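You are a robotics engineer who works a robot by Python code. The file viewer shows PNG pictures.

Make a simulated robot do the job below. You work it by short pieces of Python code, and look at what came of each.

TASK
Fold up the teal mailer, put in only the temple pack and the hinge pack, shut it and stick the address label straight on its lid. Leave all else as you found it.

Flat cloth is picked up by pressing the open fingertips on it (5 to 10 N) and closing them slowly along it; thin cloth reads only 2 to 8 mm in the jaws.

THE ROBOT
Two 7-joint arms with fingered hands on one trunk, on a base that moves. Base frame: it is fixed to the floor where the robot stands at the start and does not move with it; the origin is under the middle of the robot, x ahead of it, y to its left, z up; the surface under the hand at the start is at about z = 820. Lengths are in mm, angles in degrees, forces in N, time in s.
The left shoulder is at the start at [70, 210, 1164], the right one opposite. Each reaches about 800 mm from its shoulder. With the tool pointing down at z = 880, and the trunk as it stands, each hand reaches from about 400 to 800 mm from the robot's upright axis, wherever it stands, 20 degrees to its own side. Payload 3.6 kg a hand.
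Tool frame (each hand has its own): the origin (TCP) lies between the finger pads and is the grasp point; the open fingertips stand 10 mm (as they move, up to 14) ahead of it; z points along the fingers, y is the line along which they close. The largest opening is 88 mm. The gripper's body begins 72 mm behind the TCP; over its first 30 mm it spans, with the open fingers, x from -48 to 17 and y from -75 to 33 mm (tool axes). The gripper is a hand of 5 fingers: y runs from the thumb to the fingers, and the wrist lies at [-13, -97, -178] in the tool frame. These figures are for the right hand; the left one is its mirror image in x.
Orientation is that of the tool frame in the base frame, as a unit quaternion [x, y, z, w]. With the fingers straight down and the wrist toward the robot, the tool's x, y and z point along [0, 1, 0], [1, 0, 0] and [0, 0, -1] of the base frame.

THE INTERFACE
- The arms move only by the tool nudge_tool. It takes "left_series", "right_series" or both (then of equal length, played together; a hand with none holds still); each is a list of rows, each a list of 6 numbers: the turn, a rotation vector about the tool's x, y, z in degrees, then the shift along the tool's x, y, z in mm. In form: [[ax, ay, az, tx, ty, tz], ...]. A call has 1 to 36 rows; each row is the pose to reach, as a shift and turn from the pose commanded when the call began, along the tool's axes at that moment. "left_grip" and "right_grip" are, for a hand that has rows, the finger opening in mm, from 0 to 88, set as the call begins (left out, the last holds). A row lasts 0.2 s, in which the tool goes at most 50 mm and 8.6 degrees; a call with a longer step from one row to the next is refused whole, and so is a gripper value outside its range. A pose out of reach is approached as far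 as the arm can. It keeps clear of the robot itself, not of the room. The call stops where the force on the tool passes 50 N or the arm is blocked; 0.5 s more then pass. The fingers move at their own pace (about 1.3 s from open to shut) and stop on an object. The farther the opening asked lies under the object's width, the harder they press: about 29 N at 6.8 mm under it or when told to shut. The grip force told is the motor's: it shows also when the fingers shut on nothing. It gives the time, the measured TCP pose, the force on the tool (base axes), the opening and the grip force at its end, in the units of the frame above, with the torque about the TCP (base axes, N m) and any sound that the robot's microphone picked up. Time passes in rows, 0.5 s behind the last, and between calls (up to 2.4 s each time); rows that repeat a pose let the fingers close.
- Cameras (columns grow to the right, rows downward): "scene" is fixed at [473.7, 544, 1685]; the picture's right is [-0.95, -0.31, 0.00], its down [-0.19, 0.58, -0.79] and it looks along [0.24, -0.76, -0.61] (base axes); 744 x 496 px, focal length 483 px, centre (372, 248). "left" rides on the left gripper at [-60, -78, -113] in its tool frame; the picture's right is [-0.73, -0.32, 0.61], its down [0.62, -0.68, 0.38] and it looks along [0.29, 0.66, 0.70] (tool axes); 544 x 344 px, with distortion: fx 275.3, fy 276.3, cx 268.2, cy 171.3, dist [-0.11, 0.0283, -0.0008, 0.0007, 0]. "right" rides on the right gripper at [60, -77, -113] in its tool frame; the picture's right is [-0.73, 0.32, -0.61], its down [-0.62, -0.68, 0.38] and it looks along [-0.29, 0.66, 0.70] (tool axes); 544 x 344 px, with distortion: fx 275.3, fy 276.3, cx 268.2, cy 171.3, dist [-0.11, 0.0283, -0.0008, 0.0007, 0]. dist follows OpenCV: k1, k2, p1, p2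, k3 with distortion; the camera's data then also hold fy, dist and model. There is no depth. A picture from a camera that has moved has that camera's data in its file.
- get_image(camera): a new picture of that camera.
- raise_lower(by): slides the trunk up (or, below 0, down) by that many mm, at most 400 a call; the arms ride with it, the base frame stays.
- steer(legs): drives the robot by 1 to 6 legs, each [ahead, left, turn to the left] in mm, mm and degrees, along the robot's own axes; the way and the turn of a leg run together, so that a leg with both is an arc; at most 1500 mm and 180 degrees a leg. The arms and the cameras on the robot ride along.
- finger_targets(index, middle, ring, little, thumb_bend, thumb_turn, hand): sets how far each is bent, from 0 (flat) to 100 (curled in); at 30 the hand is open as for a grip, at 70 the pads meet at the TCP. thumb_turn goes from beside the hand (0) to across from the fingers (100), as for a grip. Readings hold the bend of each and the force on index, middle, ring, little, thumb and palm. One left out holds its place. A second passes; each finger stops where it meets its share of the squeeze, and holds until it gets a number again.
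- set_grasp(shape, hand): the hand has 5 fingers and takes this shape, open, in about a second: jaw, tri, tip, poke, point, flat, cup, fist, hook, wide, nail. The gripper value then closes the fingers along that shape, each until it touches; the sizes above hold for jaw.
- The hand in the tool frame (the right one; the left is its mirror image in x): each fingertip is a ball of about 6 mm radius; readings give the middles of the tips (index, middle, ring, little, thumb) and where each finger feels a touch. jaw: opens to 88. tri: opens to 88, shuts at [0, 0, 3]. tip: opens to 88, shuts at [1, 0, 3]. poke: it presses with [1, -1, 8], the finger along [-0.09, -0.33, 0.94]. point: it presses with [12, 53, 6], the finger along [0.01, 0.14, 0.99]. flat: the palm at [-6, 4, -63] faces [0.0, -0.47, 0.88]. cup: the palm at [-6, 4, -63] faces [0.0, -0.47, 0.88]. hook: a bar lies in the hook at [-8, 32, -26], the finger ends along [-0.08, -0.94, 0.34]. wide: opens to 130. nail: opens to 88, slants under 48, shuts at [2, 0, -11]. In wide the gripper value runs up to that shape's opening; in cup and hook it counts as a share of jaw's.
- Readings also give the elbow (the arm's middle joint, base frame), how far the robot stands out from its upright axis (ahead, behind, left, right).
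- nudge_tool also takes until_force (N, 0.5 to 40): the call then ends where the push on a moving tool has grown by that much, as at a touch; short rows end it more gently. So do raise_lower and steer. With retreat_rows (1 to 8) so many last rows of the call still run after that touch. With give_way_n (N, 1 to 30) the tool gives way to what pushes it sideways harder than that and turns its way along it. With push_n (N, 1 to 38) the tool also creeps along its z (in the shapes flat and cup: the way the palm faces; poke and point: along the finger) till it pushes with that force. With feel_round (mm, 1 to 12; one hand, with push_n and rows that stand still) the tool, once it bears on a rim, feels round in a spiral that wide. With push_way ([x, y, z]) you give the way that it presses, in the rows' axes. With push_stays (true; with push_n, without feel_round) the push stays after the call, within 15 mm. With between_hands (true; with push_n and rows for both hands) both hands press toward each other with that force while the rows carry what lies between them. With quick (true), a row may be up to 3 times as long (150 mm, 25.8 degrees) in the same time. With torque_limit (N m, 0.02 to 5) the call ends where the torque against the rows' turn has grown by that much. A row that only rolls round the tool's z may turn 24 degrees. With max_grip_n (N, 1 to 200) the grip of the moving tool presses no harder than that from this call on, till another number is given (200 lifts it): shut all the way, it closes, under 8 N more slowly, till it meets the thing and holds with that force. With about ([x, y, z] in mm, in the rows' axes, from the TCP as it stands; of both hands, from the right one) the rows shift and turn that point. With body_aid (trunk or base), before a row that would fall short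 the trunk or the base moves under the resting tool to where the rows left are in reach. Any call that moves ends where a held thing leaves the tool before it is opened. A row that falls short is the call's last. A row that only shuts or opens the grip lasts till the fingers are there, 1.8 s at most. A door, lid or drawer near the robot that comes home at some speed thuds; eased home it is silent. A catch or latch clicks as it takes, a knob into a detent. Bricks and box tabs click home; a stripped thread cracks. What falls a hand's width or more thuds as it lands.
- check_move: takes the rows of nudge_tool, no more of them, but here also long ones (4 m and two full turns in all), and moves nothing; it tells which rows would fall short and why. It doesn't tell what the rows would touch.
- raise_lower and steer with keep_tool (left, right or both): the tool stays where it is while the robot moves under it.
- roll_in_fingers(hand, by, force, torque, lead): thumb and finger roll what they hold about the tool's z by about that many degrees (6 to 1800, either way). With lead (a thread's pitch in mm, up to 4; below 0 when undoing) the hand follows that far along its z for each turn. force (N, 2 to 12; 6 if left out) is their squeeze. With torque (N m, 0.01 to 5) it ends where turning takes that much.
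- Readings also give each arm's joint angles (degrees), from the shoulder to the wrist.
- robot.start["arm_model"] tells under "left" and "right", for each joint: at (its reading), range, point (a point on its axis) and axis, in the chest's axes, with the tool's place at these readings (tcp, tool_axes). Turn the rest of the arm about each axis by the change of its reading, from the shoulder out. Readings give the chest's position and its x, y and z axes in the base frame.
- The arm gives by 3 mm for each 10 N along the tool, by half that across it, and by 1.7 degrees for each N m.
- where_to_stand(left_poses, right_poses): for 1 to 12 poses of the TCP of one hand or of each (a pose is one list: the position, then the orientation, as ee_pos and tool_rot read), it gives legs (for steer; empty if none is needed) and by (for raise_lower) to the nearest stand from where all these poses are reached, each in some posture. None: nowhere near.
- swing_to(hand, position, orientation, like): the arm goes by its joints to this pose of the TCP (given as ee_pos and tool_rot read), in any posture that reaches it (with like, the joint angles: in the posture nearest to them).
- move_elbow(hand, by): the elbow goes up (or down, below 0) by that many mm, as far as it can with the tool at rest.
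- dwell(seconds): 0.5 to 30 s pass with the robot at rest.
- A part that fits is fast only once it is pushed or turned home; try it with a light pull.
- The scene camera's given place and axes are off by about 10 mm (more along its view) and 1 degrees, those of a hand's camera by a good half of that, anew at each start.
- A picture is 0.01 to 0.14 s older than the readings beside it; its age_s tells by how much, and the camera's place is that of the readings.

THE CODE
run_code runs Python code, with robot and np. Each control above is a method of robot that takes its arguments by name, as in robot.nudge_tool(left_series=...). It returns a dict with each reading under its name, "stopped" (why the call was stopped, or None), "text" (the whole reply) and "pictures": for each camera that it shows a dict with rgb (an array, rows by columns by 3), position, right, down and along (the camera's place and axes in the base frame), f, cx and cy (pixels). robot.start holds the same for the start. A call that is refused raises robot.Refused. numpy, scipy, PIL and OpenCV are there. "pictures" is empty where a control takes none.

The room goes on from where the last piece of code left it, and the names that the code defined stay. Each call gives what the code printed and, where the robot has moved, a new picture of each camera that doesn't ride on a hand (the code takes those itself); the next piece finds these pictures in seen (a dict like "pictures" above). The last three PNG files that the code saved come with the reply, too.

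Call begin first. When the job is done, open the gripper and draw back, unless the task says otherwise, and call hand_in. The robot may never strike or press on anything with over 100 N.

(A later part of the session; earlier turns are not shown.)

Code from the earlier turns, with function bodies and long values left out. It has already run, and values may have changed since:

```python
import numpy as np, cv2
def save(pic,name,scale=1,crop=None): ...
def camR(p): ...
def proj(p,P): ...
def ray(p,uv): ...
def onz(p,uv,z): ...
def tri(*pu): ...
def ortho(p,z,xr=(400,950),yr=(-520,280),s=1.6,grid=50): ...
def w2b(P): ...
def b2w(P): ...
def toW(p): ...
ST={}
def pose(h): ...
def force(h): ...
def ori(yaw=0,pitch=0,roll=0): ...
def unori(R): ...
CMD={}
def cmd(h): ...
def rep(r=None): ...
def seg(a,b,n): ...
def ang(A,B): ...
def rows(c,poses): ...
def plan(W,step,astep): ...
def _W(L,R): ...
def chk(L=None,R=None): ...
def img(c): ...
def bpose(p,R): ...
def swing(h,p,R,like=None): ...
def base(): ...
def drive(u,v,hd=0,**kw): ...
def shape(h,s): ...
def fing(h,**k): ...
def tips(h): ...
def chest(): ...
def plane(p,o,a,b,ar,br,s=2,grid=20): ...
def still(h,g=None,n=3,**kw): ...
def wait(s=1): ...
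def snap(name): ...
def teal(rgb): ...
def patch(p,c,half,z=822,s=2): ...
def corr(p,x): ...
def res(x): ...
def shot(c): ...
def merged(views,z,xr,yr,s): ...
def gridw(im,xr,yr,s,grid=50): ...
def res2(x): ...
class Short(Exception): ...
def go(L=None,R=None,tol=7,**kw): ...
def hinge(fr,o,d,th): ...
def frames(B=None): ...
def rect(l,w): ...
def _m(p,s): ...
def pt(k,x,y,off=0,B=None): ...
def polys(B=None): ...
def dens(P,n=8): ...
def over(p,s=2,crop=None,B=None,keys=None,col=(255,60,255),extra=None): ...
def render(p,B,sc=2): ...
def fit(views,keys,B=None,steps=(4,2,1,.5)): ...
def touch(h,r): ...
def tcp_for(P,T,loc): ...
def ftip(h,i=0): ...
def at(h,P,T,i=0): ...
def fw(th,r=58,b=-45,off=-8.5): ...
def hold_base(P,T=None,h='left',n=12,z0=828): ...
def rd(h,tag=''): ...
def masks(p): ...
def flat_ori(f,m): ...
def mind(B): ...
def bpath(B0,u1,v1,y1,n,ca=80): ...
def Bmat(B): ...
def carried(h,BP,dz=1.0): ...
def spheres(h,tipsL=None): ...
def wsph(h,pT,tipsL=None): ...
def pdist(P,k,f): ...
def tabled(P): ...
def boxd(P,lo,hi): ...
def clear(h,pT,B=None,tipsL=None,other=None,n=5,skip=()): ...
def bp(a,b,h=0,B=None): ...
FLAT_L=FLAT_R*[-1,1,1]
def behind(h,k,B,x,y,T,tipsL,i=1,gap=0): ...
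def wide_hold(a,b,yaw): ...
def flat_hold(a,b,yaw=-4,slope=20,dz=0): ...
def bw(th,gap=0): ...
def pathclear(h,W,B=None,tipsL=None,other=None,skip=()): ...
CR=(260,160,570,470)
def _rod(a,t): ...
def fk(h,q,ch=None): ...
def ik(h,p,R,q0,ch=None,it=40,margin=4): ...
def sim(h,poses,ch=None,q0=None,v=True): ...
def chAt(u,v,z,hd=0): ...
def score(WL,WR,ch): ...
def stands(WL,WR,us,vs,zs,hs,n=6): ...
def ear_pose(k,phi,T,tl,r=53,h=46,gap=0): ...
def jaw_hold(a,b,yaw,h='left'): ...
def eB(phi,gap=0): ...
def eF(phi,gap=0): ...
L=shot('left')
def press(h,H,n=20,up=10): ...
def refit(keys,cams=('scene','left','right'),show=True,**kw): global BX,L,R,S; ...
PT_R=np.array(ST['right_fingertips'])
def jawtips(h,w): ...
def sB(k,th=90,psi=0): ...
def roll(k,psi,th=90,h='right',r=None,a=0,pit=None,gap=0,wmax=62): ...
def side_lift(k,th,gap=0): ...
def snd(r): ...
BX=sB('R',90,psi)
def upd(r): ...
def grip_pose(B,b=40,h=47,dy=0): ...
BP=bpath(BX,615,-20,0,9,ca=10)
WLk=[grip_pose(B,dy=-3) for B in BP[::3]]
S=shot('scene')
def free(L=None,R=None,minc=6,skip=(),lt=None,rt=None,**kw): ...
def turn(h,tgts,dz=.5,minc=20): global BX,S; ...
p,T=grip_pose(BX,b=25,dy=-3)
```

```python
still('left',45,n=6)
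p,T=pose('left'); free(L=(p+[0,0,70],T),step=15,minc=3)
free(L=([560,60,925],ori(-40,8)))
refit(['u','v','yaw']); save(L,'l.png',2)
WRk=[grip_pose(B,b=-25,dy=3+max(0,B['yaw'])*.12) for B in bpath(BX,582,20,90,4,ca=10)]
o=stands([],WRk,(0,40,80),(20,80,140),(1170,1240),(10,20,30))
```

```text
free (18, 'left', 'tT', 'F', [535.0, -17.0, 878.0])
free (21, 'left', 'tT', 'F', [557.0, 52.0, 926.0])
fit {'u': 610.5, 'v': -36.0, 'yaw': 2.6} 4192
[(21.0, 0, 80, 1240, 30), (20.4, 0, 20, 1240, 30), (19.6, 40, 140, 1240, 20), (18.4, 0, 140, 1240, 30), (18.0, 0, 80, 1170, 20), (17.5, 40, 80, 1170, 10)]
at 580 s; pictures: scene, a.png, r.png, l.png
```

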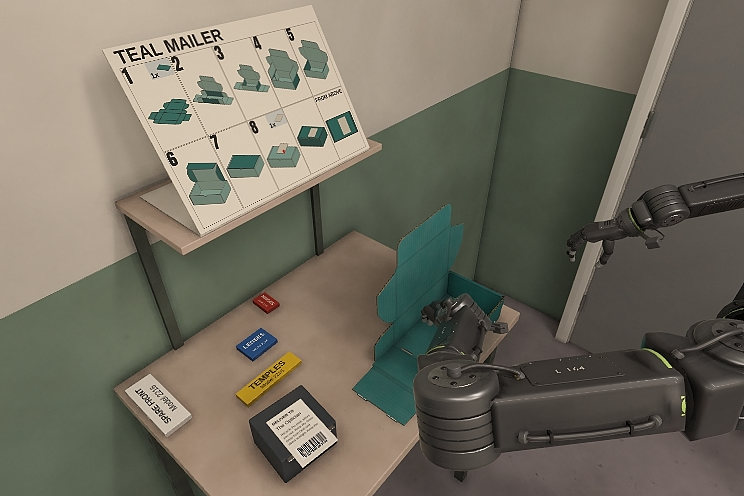

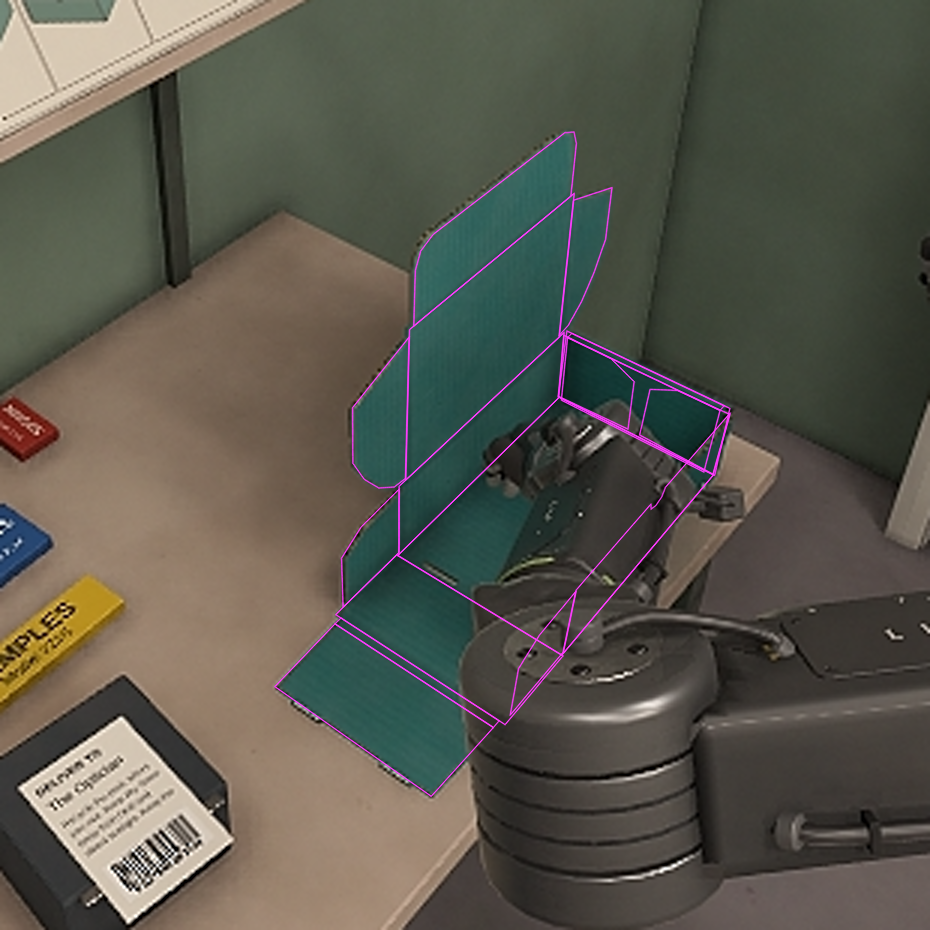

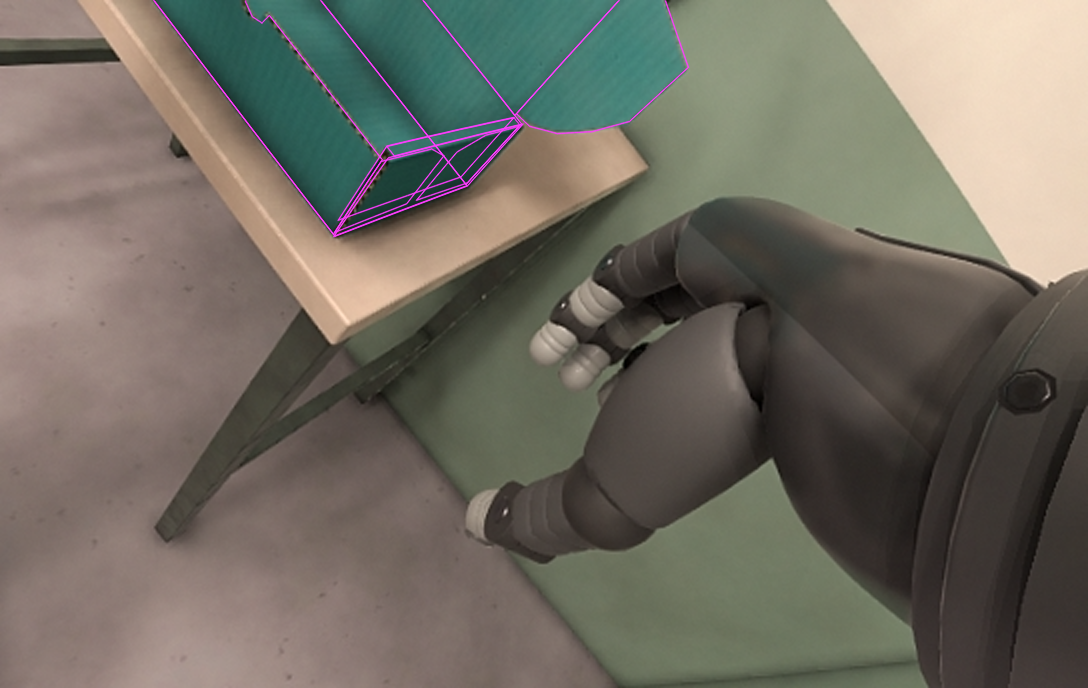

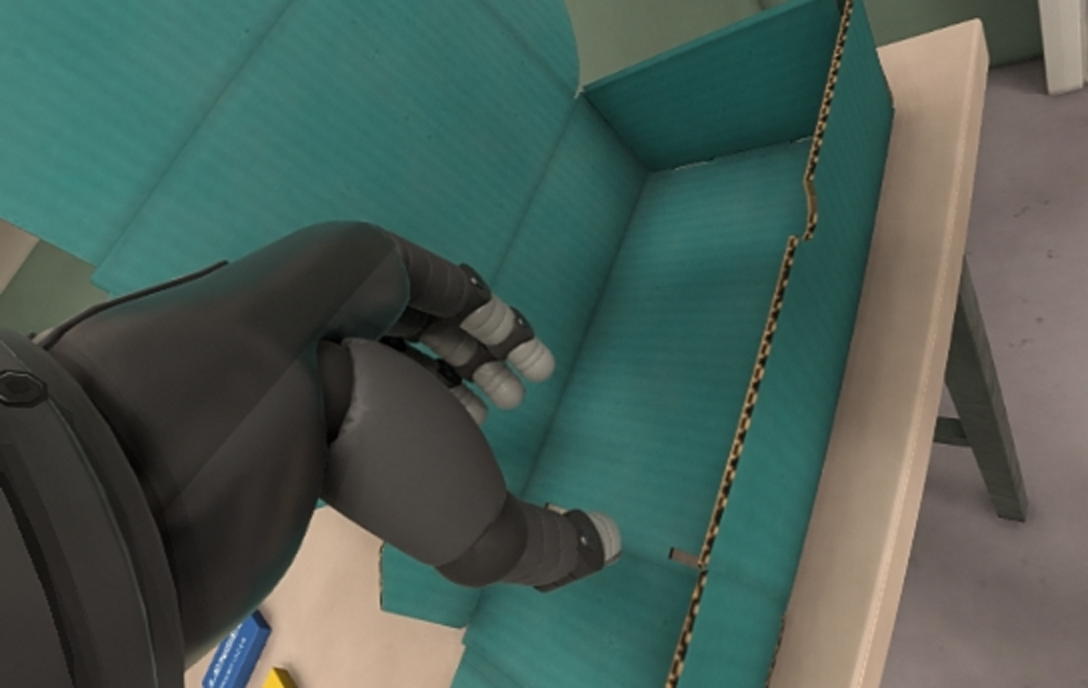

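```python
free(L=[([520,140,980],ori(-30,5)),([400,310,1000],ori(-10,10))],R=([470,-200,980],ori(20,5)))
drive(10,80,25,keep_tool='both')
refit(['u','v','yaw'],show=False)
p,T=grip_pose(BX,b=-25,dy=3)
chk(R=[(p+[0,0,65],T),(p,T)]+[grip_pose(B,b=-25,dy=3+max(0,B['yaw'])*.12) for B in bpath(BX,582,20,90,4,ca=10)])
free(R=[(p+[-10,-30,90],T),(p+[0,0,65],T)],rg=50,rt=jawtips('right',50)); free(R=(p,T),step=15,hold=1)
r=still('right',0,n=5); refit(['u','v','yaw'],('scene',))
turn('right',[(605,-20,25),(595,0,50),(588,12,72),(584,20,89)])
```

```text
free (27, 'left', 'tT', 'F', [559.0, 67.0, 931.0])
L p[399.6, 315.0, 1000.1] o[-9.8, 10.0, -0.0] F[0.2, -0.5, 0.1] w44.5 ff[0.1, 0.0, 0.0, 0.0, 0.0, 0.1] j[80, 131, -106, 144, 42, -29, 42]
R p[469.8, -194.3, 981.7] o[20.1, 5.1, 0.1] F[0.0, -0.1, -0.5] w43.6 ff[0.0, 0.0, 0.0, 0.0, 0.0, 0.1] j[82, 43, -97, 117, 45, -51, 53]
base (array([ 7.7, -8.8]), -15.899999999999999)
fit {'u': 610.0, 'v': -36.5, 'yaw': 2.6} 4238
right hand would fall short: row 7 (row 7: the arm is stretched; short by 29.0 mm and 21.0 degrees; no clear posture reaches the last pose from here; it does with the base 100.0 mm ahead and 0.0 to the left and the trunk moved by -150.0; with body_aid the robot looks for a place from which the rows are in reach)
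right fingertips at the last pose, as now bent (base frame): [[531.0, -272.0, 866.0], [545.0, -273.0, 865.0], [558.0, -276.0, 868.0], [570.0, -277.0, 879.0], [526.0, -329.0, 866.0]]
free (42, 'right', 'iT', 'F', [534.0, -65.0, 933.0])
free (23, 'right', 'tT', 'F', [534.0, -66.0, 897.0])
fit {'u': 607.0, 'v': -38.5, 'yaw': 1.8} 2518
clear 73 182
fit {'u': np.float64(614.5), 'v': np.float64(-29.0), 'yaw': np.float64(16.2)} 2529
clear 75 148
fit {'u': np.float64(594.0), 'v': np.float64(0.5), 'yaw': np.float64(50.2)} 2454
clear 171 144
fit {'u': np.float64(587.0), 'v': np.float64(12.0), 'yaw': np.float64(70.2)} 2494
clear 162 151
Traceback (most recent call last):
  File "code73", line 9, in <module>
    turn('right',[(605,-20,25),(595,0,50),(588,12,72),(584,20,89)])
    ~~~~^^^^^^^^^^^^^^^^^^^^^^^^^^^^^^^^^^^^^^^^^^^^^^^^^^^^^^^^^^^
  File "code71", line 20, in turn
    go(**{h[0].upper():W[1:]},step=10,astep=3,hold=2,quiet=True)
    ~~^^^^^^^^^^^^^^^^^^^^^^^^^^^^^^^^^^^^^^^^^^^^^^^^^^^^^^^^^^
  File "code20", line 17, in go
    raise Short(f'{h} off by {d:.1f} mm {a:.1f} deg')
Short: right off by 27.1 mm 17.9 deg
at 598 s; pictures: scene, a.png
```

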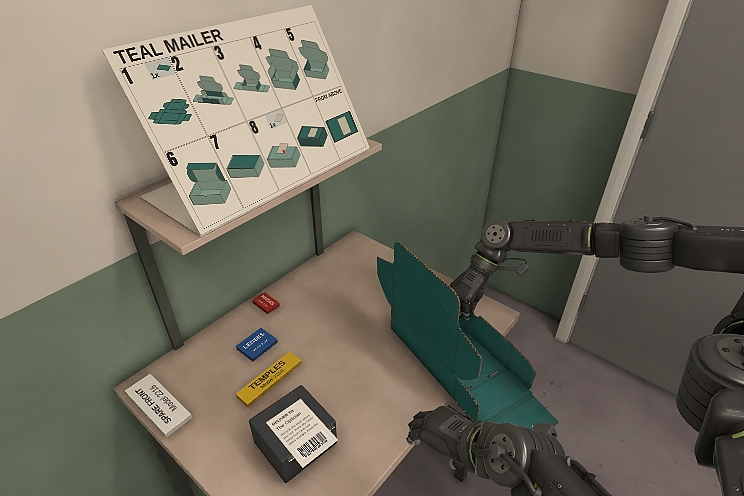

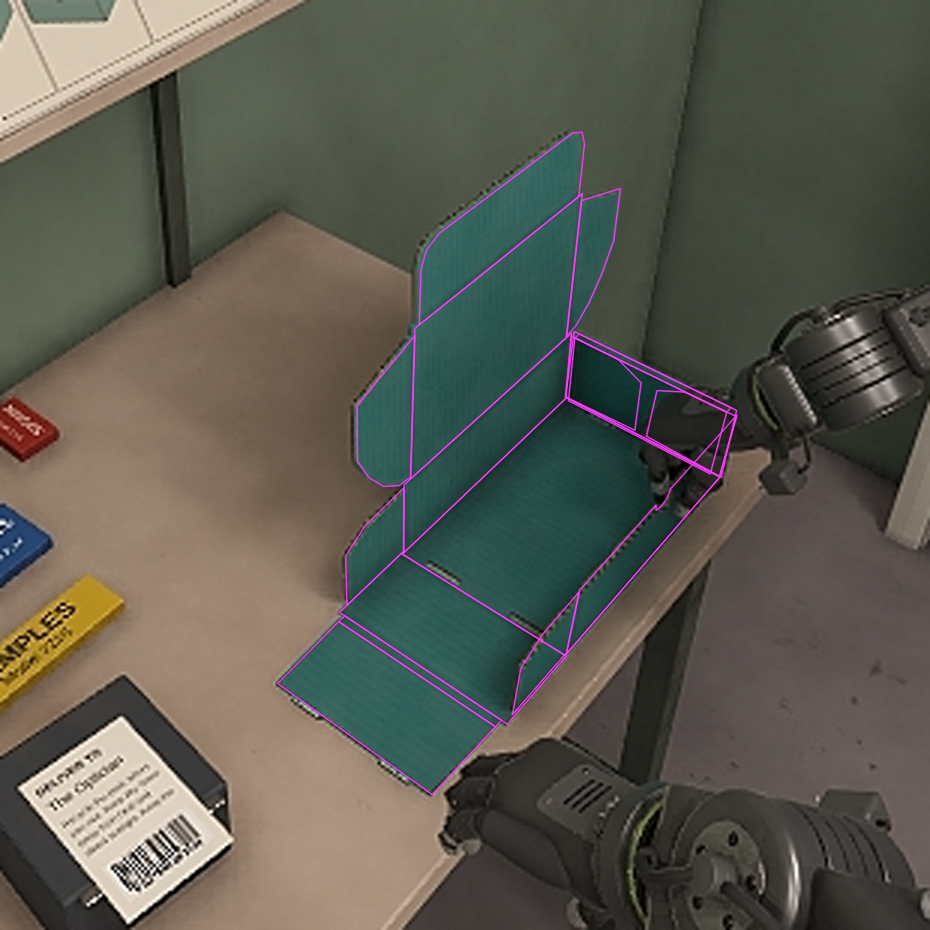

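```python
refit(['u','v','yaw'],('scene',),show=False); rep()
free(L=([520,310,1010],ori(0,10)),quiet=False)
drive(15,70,22,keep_tool='both')
refit(['u','v','yaw'],('scene',))
```

```text
fit {'u': 581.0, 'v': 11.5, 'yaw': 75.8} 2467
L p[399.6, 315.4, 1000.0] o[-9.8, 10.0, -0.0] F[-0.4, -0.1, 0.2] w44.5 ff[0.0, 0.0, 0.0, 0.0, 0.0, 0.0] j[80, 131, -106, 144, 42, -30, 42]
R p[584.3, -69.9, 867.3] o[82.0, 0.2, 0.2] F[0.9, -0.5, 0.0] w0.0 ff[22.2, 3.2, 3.3, 0.0, 28.8, 0.0] j[68, -14, -82, 13, 111, -63, -83]
free (114, 'left', 'mT', 'disp', [520.0, 310.0, 1010.0])
L p[520.9, 310.4, 1010.6] o[0.2, 10.0, -0.1] F[1.2, 0.4, 0.3] w44.5 ff[0.1, 0.0, 0.1, 0.0, 0.1, 0.0] j[90, 106, -104, 129, 40, -47, 59]
R p[584.8, -69.6, 867.0] o[82.0, 0.4, 0.2] F[0.5, 1.1, 0.3] w0.0 ff[22.0, 3.1, 3.4, 0.0, 28.3, 0.0] j[68, -14, -82, 12, 111, -64, -84]
L p[523.4, 305.3, 1011.3] o[-0.5, 9.8, -0.0] F[0.9, -0.0, -0.2] w44.5 ff[0.0, 0.0, 0.0, 0.0, 0.0, 0.0] j[89, 34, -101, 107, 41, -55, 70]
R p[582.1, -76.0, 866.9] o[82.0, 0.5, 0.3] F[0.1, -0.3, 0.3] w0.0 ff[21.0, 2.9, 3.9, 0.0, 27.7, 0.2] j[58, 71, -84, 88, 117, -41, -64]
base (array([15.3, 67.8]), 21.3)
fit {'u': 574.0, 'v': 6.0, 'yaw': 77.4} 2372
at 606 s; pictures: scene, a.png
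```

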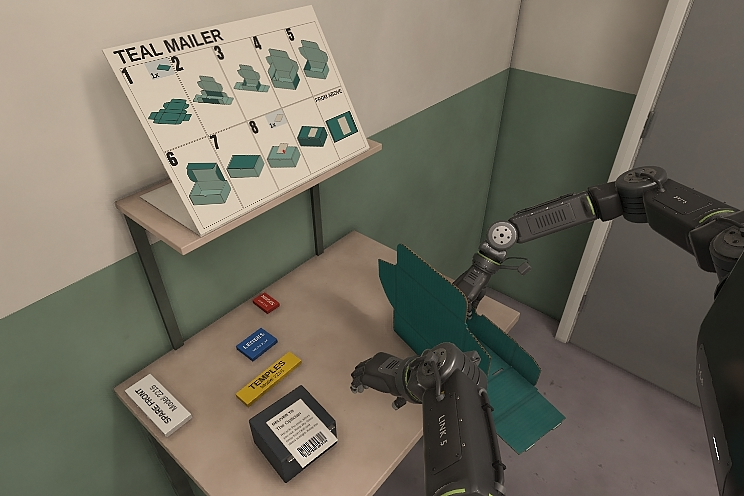

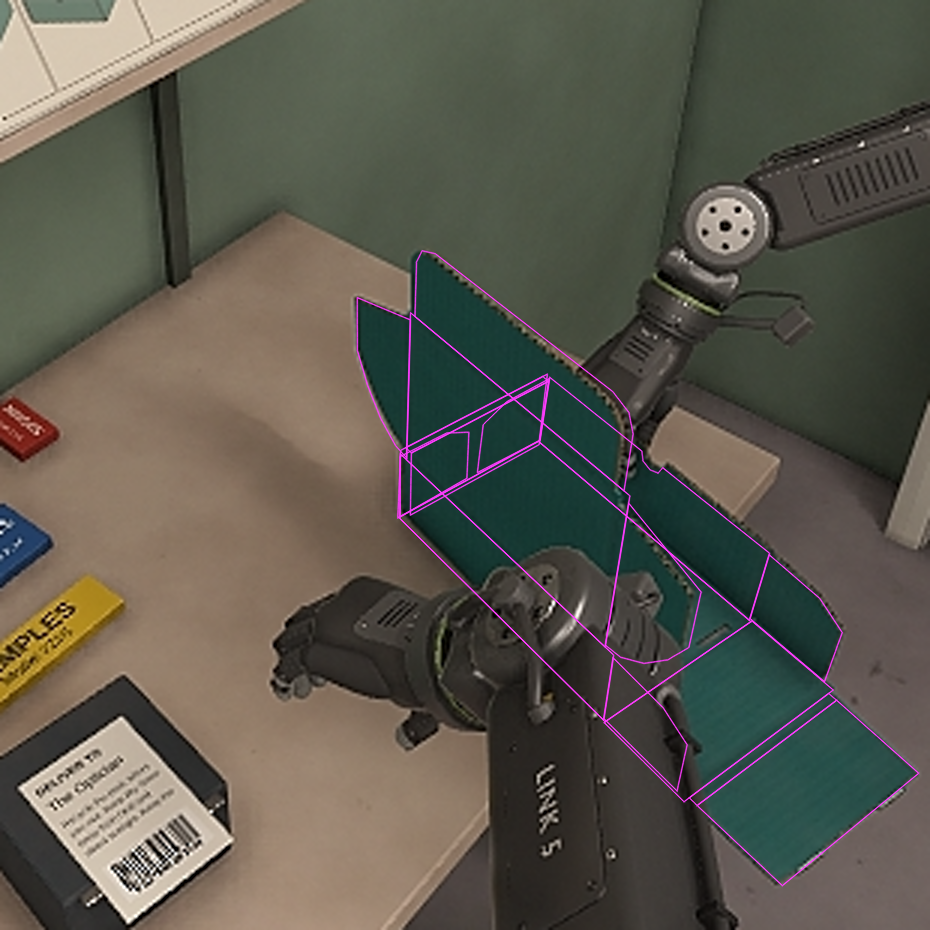

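```python
turn('right',[(580,20,90)],dz=0)
PT_L=PT_R*[-1,1,1]
def yb_(): return BX['yaw']-90
def eBl(phi,gap=0): return ear_pose('eBL',phi,ori(yb_()-np.interp(phi,[0,45,90,138],[20,5,-14,-22]),np.interp(phi,[0,90,138],[0,5,12])),PT_L,gap=gap)
def eFl(phi,gap=0): return ear_pose('eFL',phi,ori(yb_()-np.interp(phi,[0,45,90,138],[30,25,12,5]),np.interp(phi,[0,45,90,138],[-15,-12,0,5])),PT_L,gap=gap,h=48)
def liftL(th,gap=0):
    B=sB('L',th); T=ori(yb_()-np.interp(th,[0,45,90],[50,45,35]),np.interp(th,[0,45,90],[50,35,22]))
    sg=np.sign(frames(B)['SL'][2]@np.array([0,1,0.]))
    return behind('left','SL',B,62,sg*10,T,FLAT_L,1,gap)
OR=wsph('right',pose('right'))[0]
for phi in (0,60,90,138):
    print(phi,'B',clear('left',eBl(phi),dict(BX,eBL=phi),PT_L,OR,n=4)); print('   F',clear('left',eFl(phi),dict(BX,eFL=phi,eBL=92),PT_L,OR,n=4))
for psi in (0,60,90,150,180):
    q,w=roll('L',psi,h='left'); print(psi,q[0].round(),round(w),clear('left',q,sB('L',90,psi),jawtips('left',w),OR,n=3,skip=('S3L','SL','S2L','eFL','eBL')), clear('right',pose('right'),sB('L',90,psi),n=1,skip=('F',)))
WLk=[eBl(0),eBl(60),eBl(138),eFl(0),eFl(60),eFl(138),liftL(0,20),liftL(45),liftL(90),roll('L',0,65,h='left',gap=25)[0]]+[roll('L',p,h='left')[0] for p in(0,90,180)]
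o=stands(WLk,[pose('right')],(-110,-80,-50,-20),(-100,-60,-20,20),(1170,1240),(20,28,36),n=8)
```

```text
clear 160 115
fit {'u': np.float64(580.0), 'v': np.float64(22.0), 'yaw': np.float64(90.0)} 2453
L p[523.3, 305.4, 1011.3] o[-0.5, 9.8, -0.0] F[0.4, 0.5, -0.2] w44.5 ff[0.1, 0.1, 0.1, 0.0, 0.0, 0.1] j[89, 34, -101, 107, 41, -55, 70]
R p[602.9, -55.6, 868.6] o[94.3, 0.5, 0.3] F[0.8, -0.2, -0.1] w0.0 ff[22.6, 2.4, 3.1, 0.0, 28.3, 0.0] j[59, 62, -81, 76, 120, -54, -78]
0 B [(0, 'i', 'eBL'), (0, 'iT', 'eBL'), (16, 'tT', 'eBL'), (23, 'i', 'FL')]
   F [(0, 'i', 'eFL'), (0, 'iT', 'eFL'), (18, 'tT', 'eFL'), (21, 'm', 'eFL')]
60 B [(0, 'i', 'eBL'), (0, 'iT', 'eBL'), (15, 'r', 'FL'), (17, 'l', 'FL')]
   F [(-3, 'i', 'eFL'), (0, 'iT', 'eFL'), (23, 'm', 'eFL'), (24, 'tT', 'eFL')]
90 B [(0, 'i', 'eBL'), (0, 'iT', 'eBL'), (14, 'l', 'FL'), (17, 'palm', 'FL')]
   F [(-1, 'i', 'eFL'), (0, 'iT', 'eFL'), (24, 'i', 'eBL'), (25, 'iT', 'eBL')]
138 B [(0, 'iT', 'eBL'), (1, 'i', 'eBL'), (7, 'l', 'FL'), (10, 'palm', 'FL')]
   F [(0, 'i', 'eFL'), (0, 'iT', 'eFL'), (12, 'r', 'eBL'), (13, 'l', 'eBL')]
0 [420.  13. 943.] 62 [(44, 'l', 'FL'), (45, 'lT', 'FL'), (46, 'palm', 'FL')] [(38, 'mT', 'base')]
60 [471.  13. 927.] 62 [(43, 'wrist0', 'FL'), (44, 'l', 'FL'), (44, 'l', 'LID')] [(38, 'mT', 'base')]
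90 [483.  13. 903.] 62 [(38, 'wrist0', 'FL'), (42, 'wrist22', 'FL'), (43, 'l', 'LID')] [(38, 'mT', 'base')]
150 [478.  13. 857.] 37 [(24, 'tT', 'base'), (32, 'iT', 'base'), (32, 'mT', 'base')] [(38, 'mT', 'base')]
180 [466.  13. 856.] 12 [(26, 'tT', 'base'), (27, 'iT', 'base'), (27, 'mT', 'base')] [(38, 'mT', 'base')]
[(9.0, -80, -100, 1170, 36), (6.7, -110, -60, 1170, 28), (5.4, -80, -60, 1170, 36), (5.2, -80, -100, 1170, 28), (4.8, -50, -100, 1170, 36), (4.4, -50, -60, 1240, 28), (4.4, -110, -20, 1170, 28), (4.3, -20, -60, 1240, 36)]
at 609 s; pictures: scene, a.png
```

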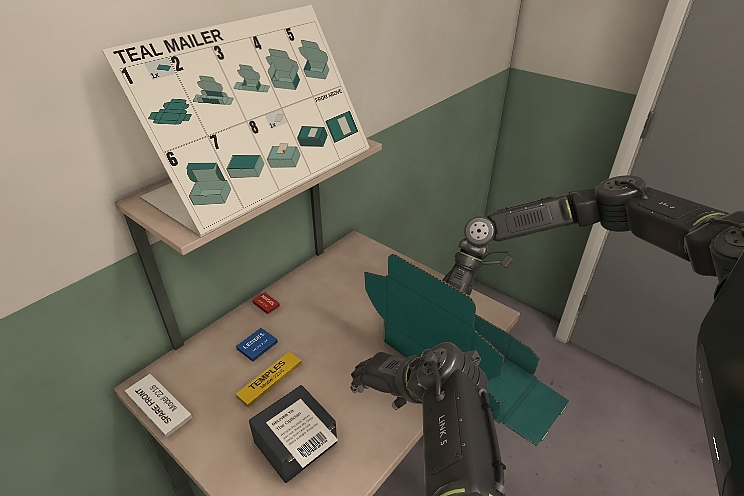

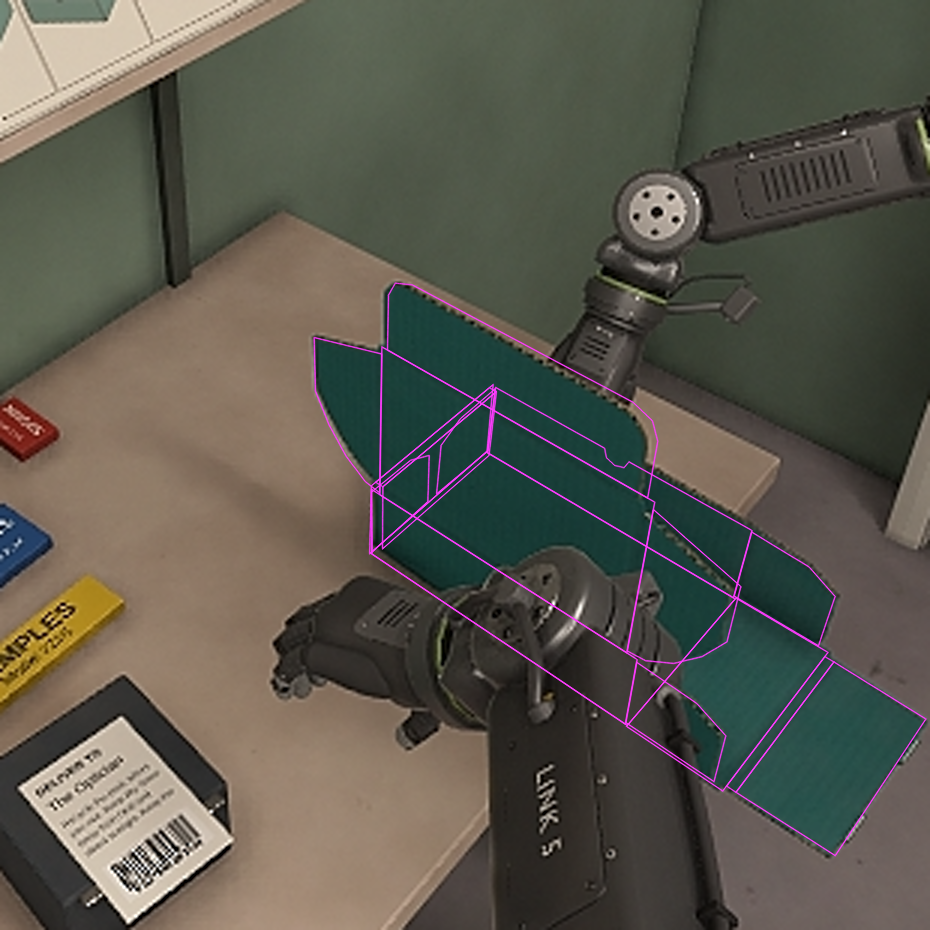

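```python
free(L=([470,260,1000],ori(-10,10)))
drive(-80,-70,30,keep_tool='both')
r=upd(robot.raise_lower(by=1185-ST['chest position'][2],keep_tool='both')); CMD.clear(); rep(r)
shape('left','point'); fing('left',thumb_turn=0,thumb_bend=100); wait(1.5); PT_L=np.array(ST['left_fingertips']); print(PT_L)
r=still('right',n=8,push_n=12,push_stays=True); rep(r)
refit(['u','v','yaw','B'])
```

```text
free (116, 'left', 'mT', 'disp', [517.0, 300.0, 1010.0])
L p[467.2, 263.2, 1001.5] o[-9.7, 9.9, -0.1] F[-0.1, -0.4, -0.8] w44.5 ff[0.1, 0.1, 0.0, 0.1, 0.1, 0.0] j[90, 23, -106, 78, 73, -29, 27]
R p[601.3, -54.6, 867.4] o[94.9, 0.2, 0.3] F[0.9, -0.4, 0.4] w0.0 ff[22.4, 2.6, 3.6, 0.0, 28.6, 0.0] j[63, 43, -78, 44, 120, -60, -80]
base (array([-86.1, -69.1]), 30.6)
L p[467.5, 263.0, 1002.0] o[-9.7, 9.9, -0.1] F[-0.6, -0.7, -0.2] w44.5 ff[0.1, 0.0, 0.0, 0.1, 0.1, 0.0] j[96, 24, -104, 80, 79, -34, 24]
R p[602.0, -53.3, 867.1] o[94.9, 0.2, 0.4] F[0.2, 0.2, -0.6] w0.0 ff[22.3, 2.5, 3.5, 0.1, 28.7, 0.0] j[69, 49, -80, 54, 118, -62, -72]
left point [[-10.9, 53.0, -0.1], [7.8, -7.0, -43.2], [21.6, -9.6, -47.9], [30.5, -7.9, -50.1], [-16.4, 27.4, -23.0]] [28.0, 96.0, 97.0, 95.0, 97.0, 60.0]
left [[-11.3, 53.3, -0.3], [8.4, -7.4, -47.7], [20.8, -8.2, -53.2], [31.1, -8.3, -56.2], [-20.1, 29.9, -29.6]] [29.0, 100.0, 100.0, 100.0, 100.0, 80.0] [0.0, 0.0, 0.1, 0.1, 0.0, 0.0]
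[[-11.3  53.3  -0.3]
 [  8.4  -7.4 -47.7]
 [ 20.8  -8.2 -53.2]
 [ 31.1  -8.3 -56.2]
 [-20.1  29.9 -29.6]]
L p[466.8, 262.8, 1001.8] o[-9.7, 10.0, -0.0] F[0.2, -0.2, -0.5] w24.5 ff[0.0, 0.0, 0.0, 0.0, 0.1, 0.1] j[96, 24, -104, 79, 79, -34, 24]
R p[600.9, -53.5, 864.4] o[94.8, 0.3, 0.2] F[0.3, -1.8, 12.4] w0.0 ff[22.5, 2.3, 3.6, 0.1, 29.7, 0.1] j[69, 48, -79, 53, 118, -62, -73]
fit {'u': 577.0, 'v': 17.5, 'yaw': 89.8, 'B': 86.0} 3496
at 622 s; pictures: scene, a.png, l.png, r.png
```

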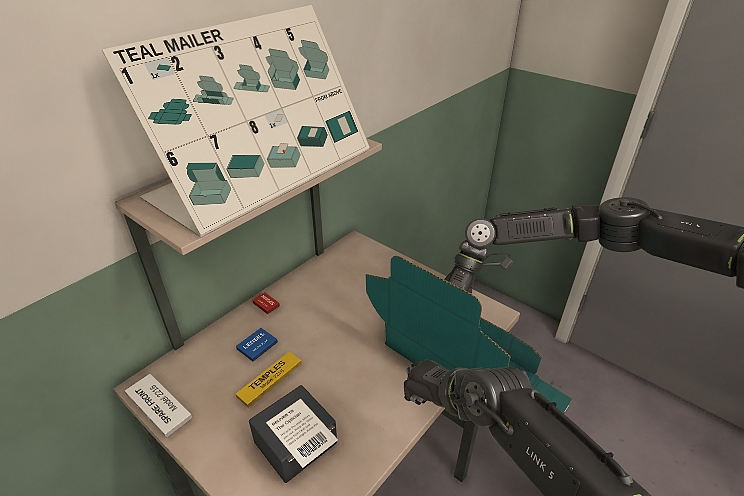

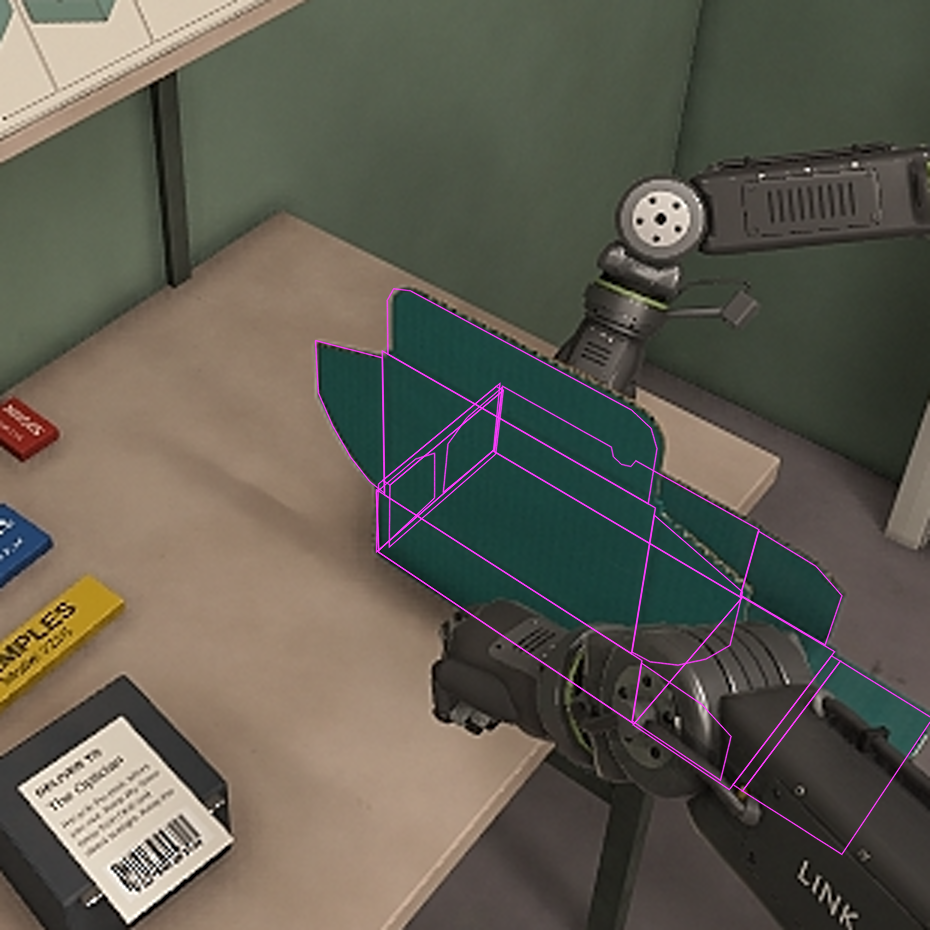

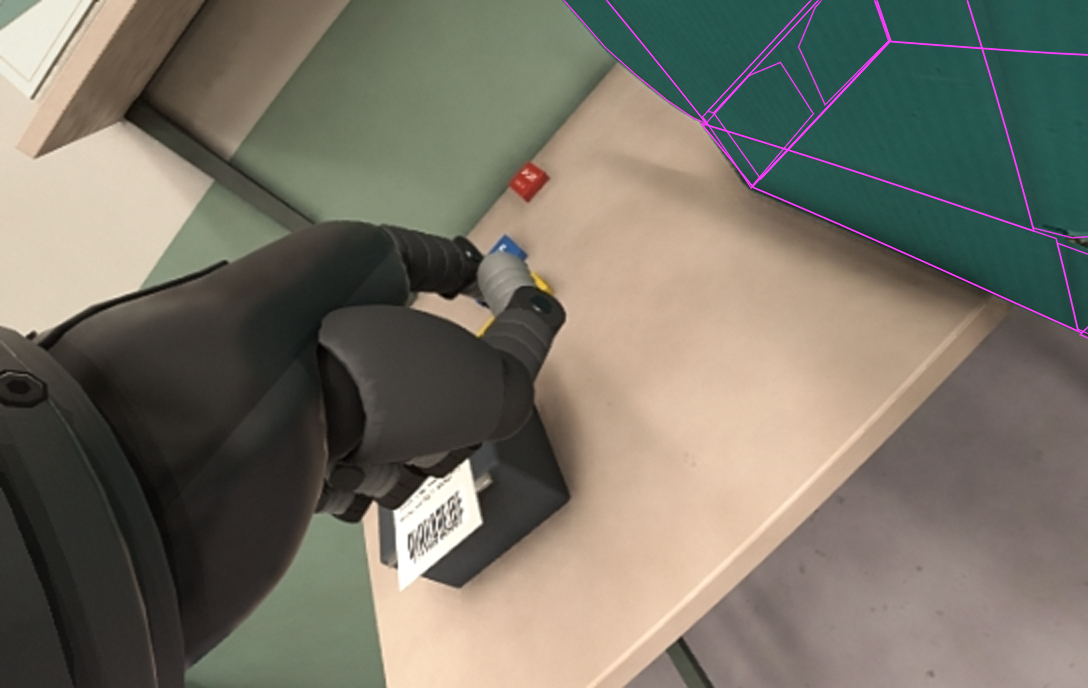

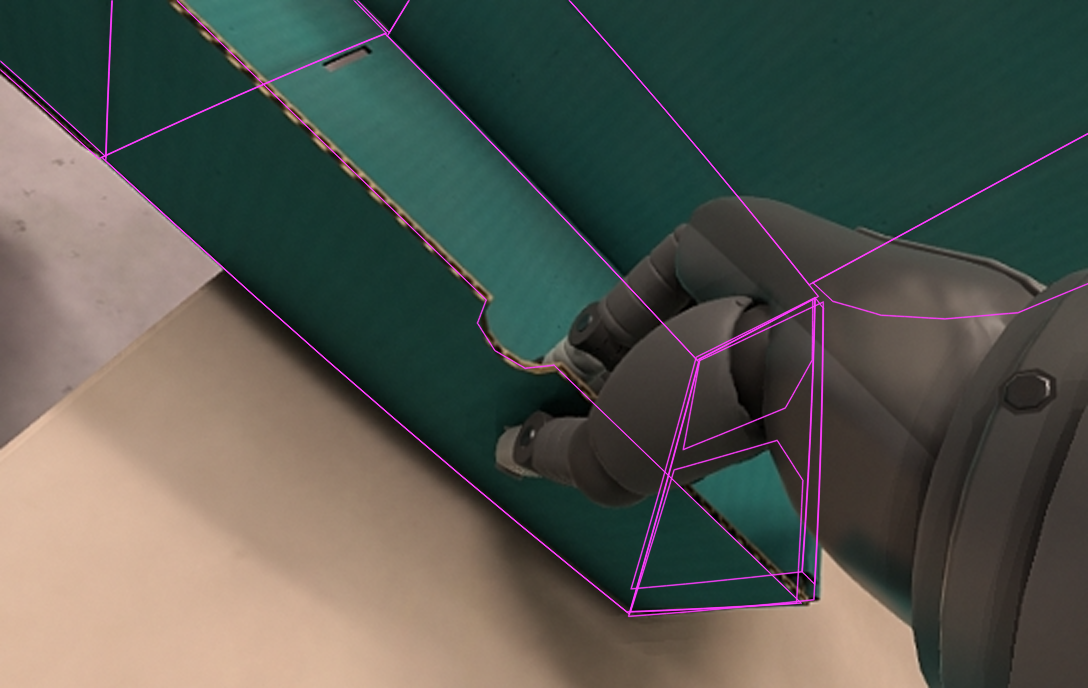

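```python
e=eBl(0,40); chk(L=[(e[0]+[-10,40,50],e[1]),e]+[eBl(p) for p in(0,30,60,90,136)])
free(L=[(e[0]+[-10,40,50],e[1]),e,eBl(0,8)],step=20)
for seq in ((0,15,30),(45,60),(75,90),(105,120),(128,135)):
    go(L=[eBl(p) for p in seq],step=6,astep=4,quiet=True); rd('left',seq[-1])
go(L=[eBl(p) for p in (120,100,80,65)],step=8,astep=4,quiet=True); BX['eBL']=95
p,T=cmd('left'); e0=eFl(0,10)
WL=[(p+[-30,-15,45],T),(e0[0]+[-10,0,50],e0[1]),e0]
chk(L=WL+[eFl(p) for p in(30,60,90,136)])
free(L=WL,step=20); print(tips('left')[0])
refit([],('left',))
```

```text
every row is in reach
left fingertips at the last pose, as now bent (base frame): [[472.0, -153.0, 869.0], [405.0, -131.0, 903.0], [403.0, -118.0, 908.0], [403.0, -108.0, 911.0], [443.0, -162.0, 893.0]]
free (7, 'left', 'i', 'eBL', [363.0, 141.0, 866.0])
30 F [0.2 1.1 0.1] ff [1.4, 0.0, 0.1, 0.0, 0.0, 0.1] | other [-0.  -2.2 11.5]
60 F [-0.9  0.4  0. ] ff [1.1, 0.1, 0.0, 0.0, 0.0, 0.1] | other [ 0.7 -1.  11.2]
90 F [-0.3  0.4 -0.1] ff [0.9, 0.0, 0.1, 0.0, 0.0, 0.0] | other [ 0.3 -1.4 12.4]
120 F [-1.5 -0.4  0.1] ff [1.1, 0.1, 0.1, 0.0, 0.1, 0.0] | other [ 0.9 -1.8 11.6]
135 F [-0.5 -1.2  0.1] ff [1.2, 0.0, 0.1, 0.0, 0.0, 0.0] | other [ 0.7 -1.6 10.4]
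every row is in reach
left fingertips at the last pose, as now bent (base frame): [[444.0, -212.0, 871.0], [398.0, -164.0, 914.0], [403.0, -152.0, 919.0], [408.0, -144.0, 922.0], [417.0, -209.0, 899.0]]
free (9, 'left', 'iT', 'eFL', [366.0, -41.0, 899.0])
[405.7 -74.8 866.4]
at 641 s; pictures: scene, l.png
```

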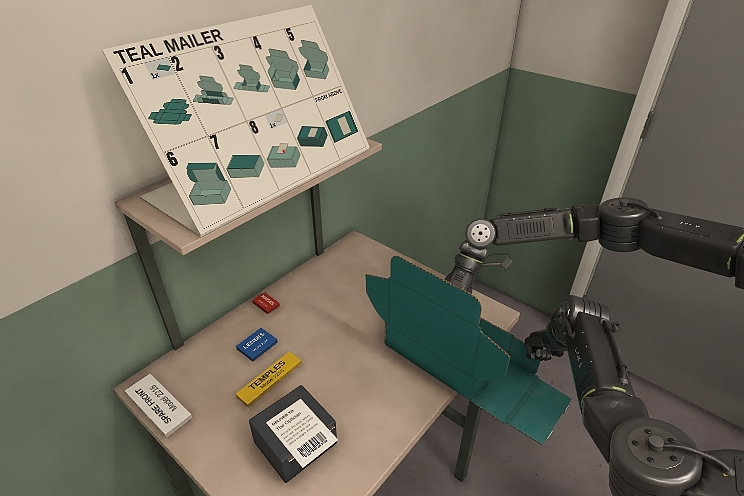

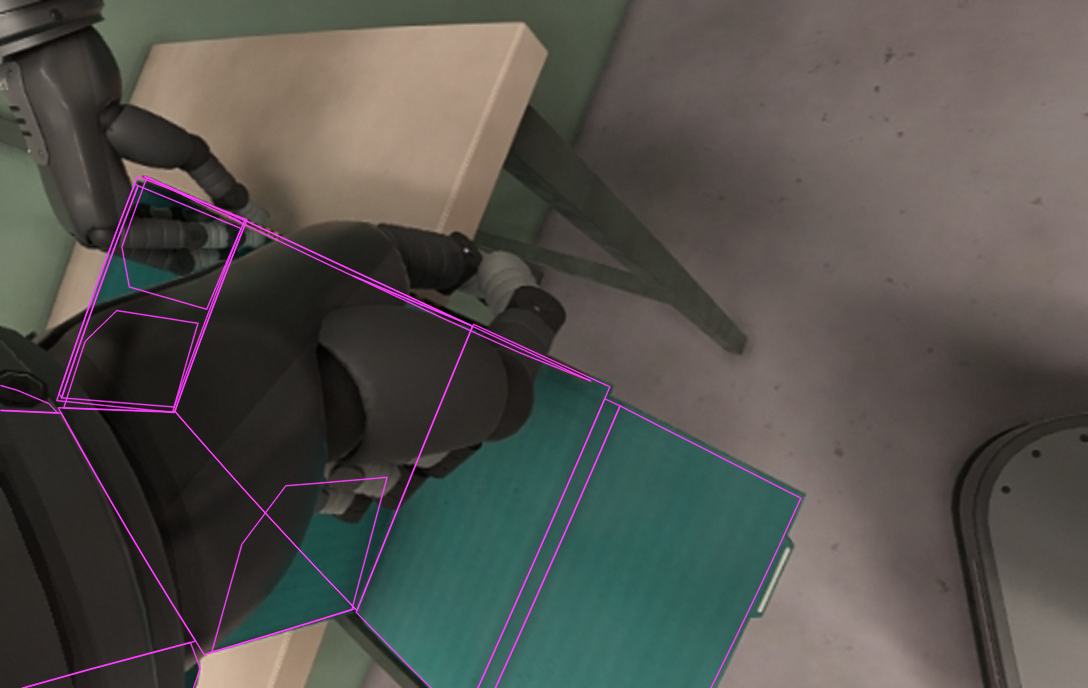

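```python
for seq in ((0,15,30),(45,60),(75,90),(105,120),(128,135)):
    go(L=[eFl(p) for p in seq],step=6,astep=4,quiet=True); rd('left',seq[-1])
go(L=[eFl(p) for p in (120,100,80,65)],step=8,astep=4,quiet=True); BX['eFL']=95
p,T=cmd('left'); free(L=(p+[-35,50,35],ori(-15,5)))
shape('left','flat'); wait(1.5)
refit([])
```

```text
30 F [ 0.1 -0.8  0. ] ff [1.2, 0.0, 0.0, 0.0, 0.0, 0.0] | other [ 2.6 -0.2 11.2]
60 F [-1.1 -0.9  0.3] ff [0.8, 0.1, 0.0, 0.0, 0.0, 0.0] | other [ 1.6 -0.8 12. ]
90 F [-1.4  0.2 -0.1] ff [0.9, 0.0, 0.0, 0.0, 0.0, 0.0] | other [ 2.5  0.5 11.4]
120 F [-0.7  0.   0.5] ff [1.0, 0.1, 0.1, 0.1, 0.0, 0.0] | other [ 2.   0.4 12.9]
135 F [-1.1  1.7 -0.7] ff [1.2, 0.0, 0.0, 0.0, 0.1, 0.1] | other [ 1.1  0.2 11.9]
free (21, 'left', 'l', 'FL', [358.0, 51.0, 905.0])
left flat [[-10.5, 78.6, -18.2], [9.4, 86.1, -12.8], [26.7, 77.9, -15.9], [44.4, 54.5, -22.3], [-35.3, 46.8, -40.4]] [2.0, 3.0, 5.0, 19.0, 32.0, 6.0]
at 655 s; pictures: scene, a.png, l.png, r.png
```

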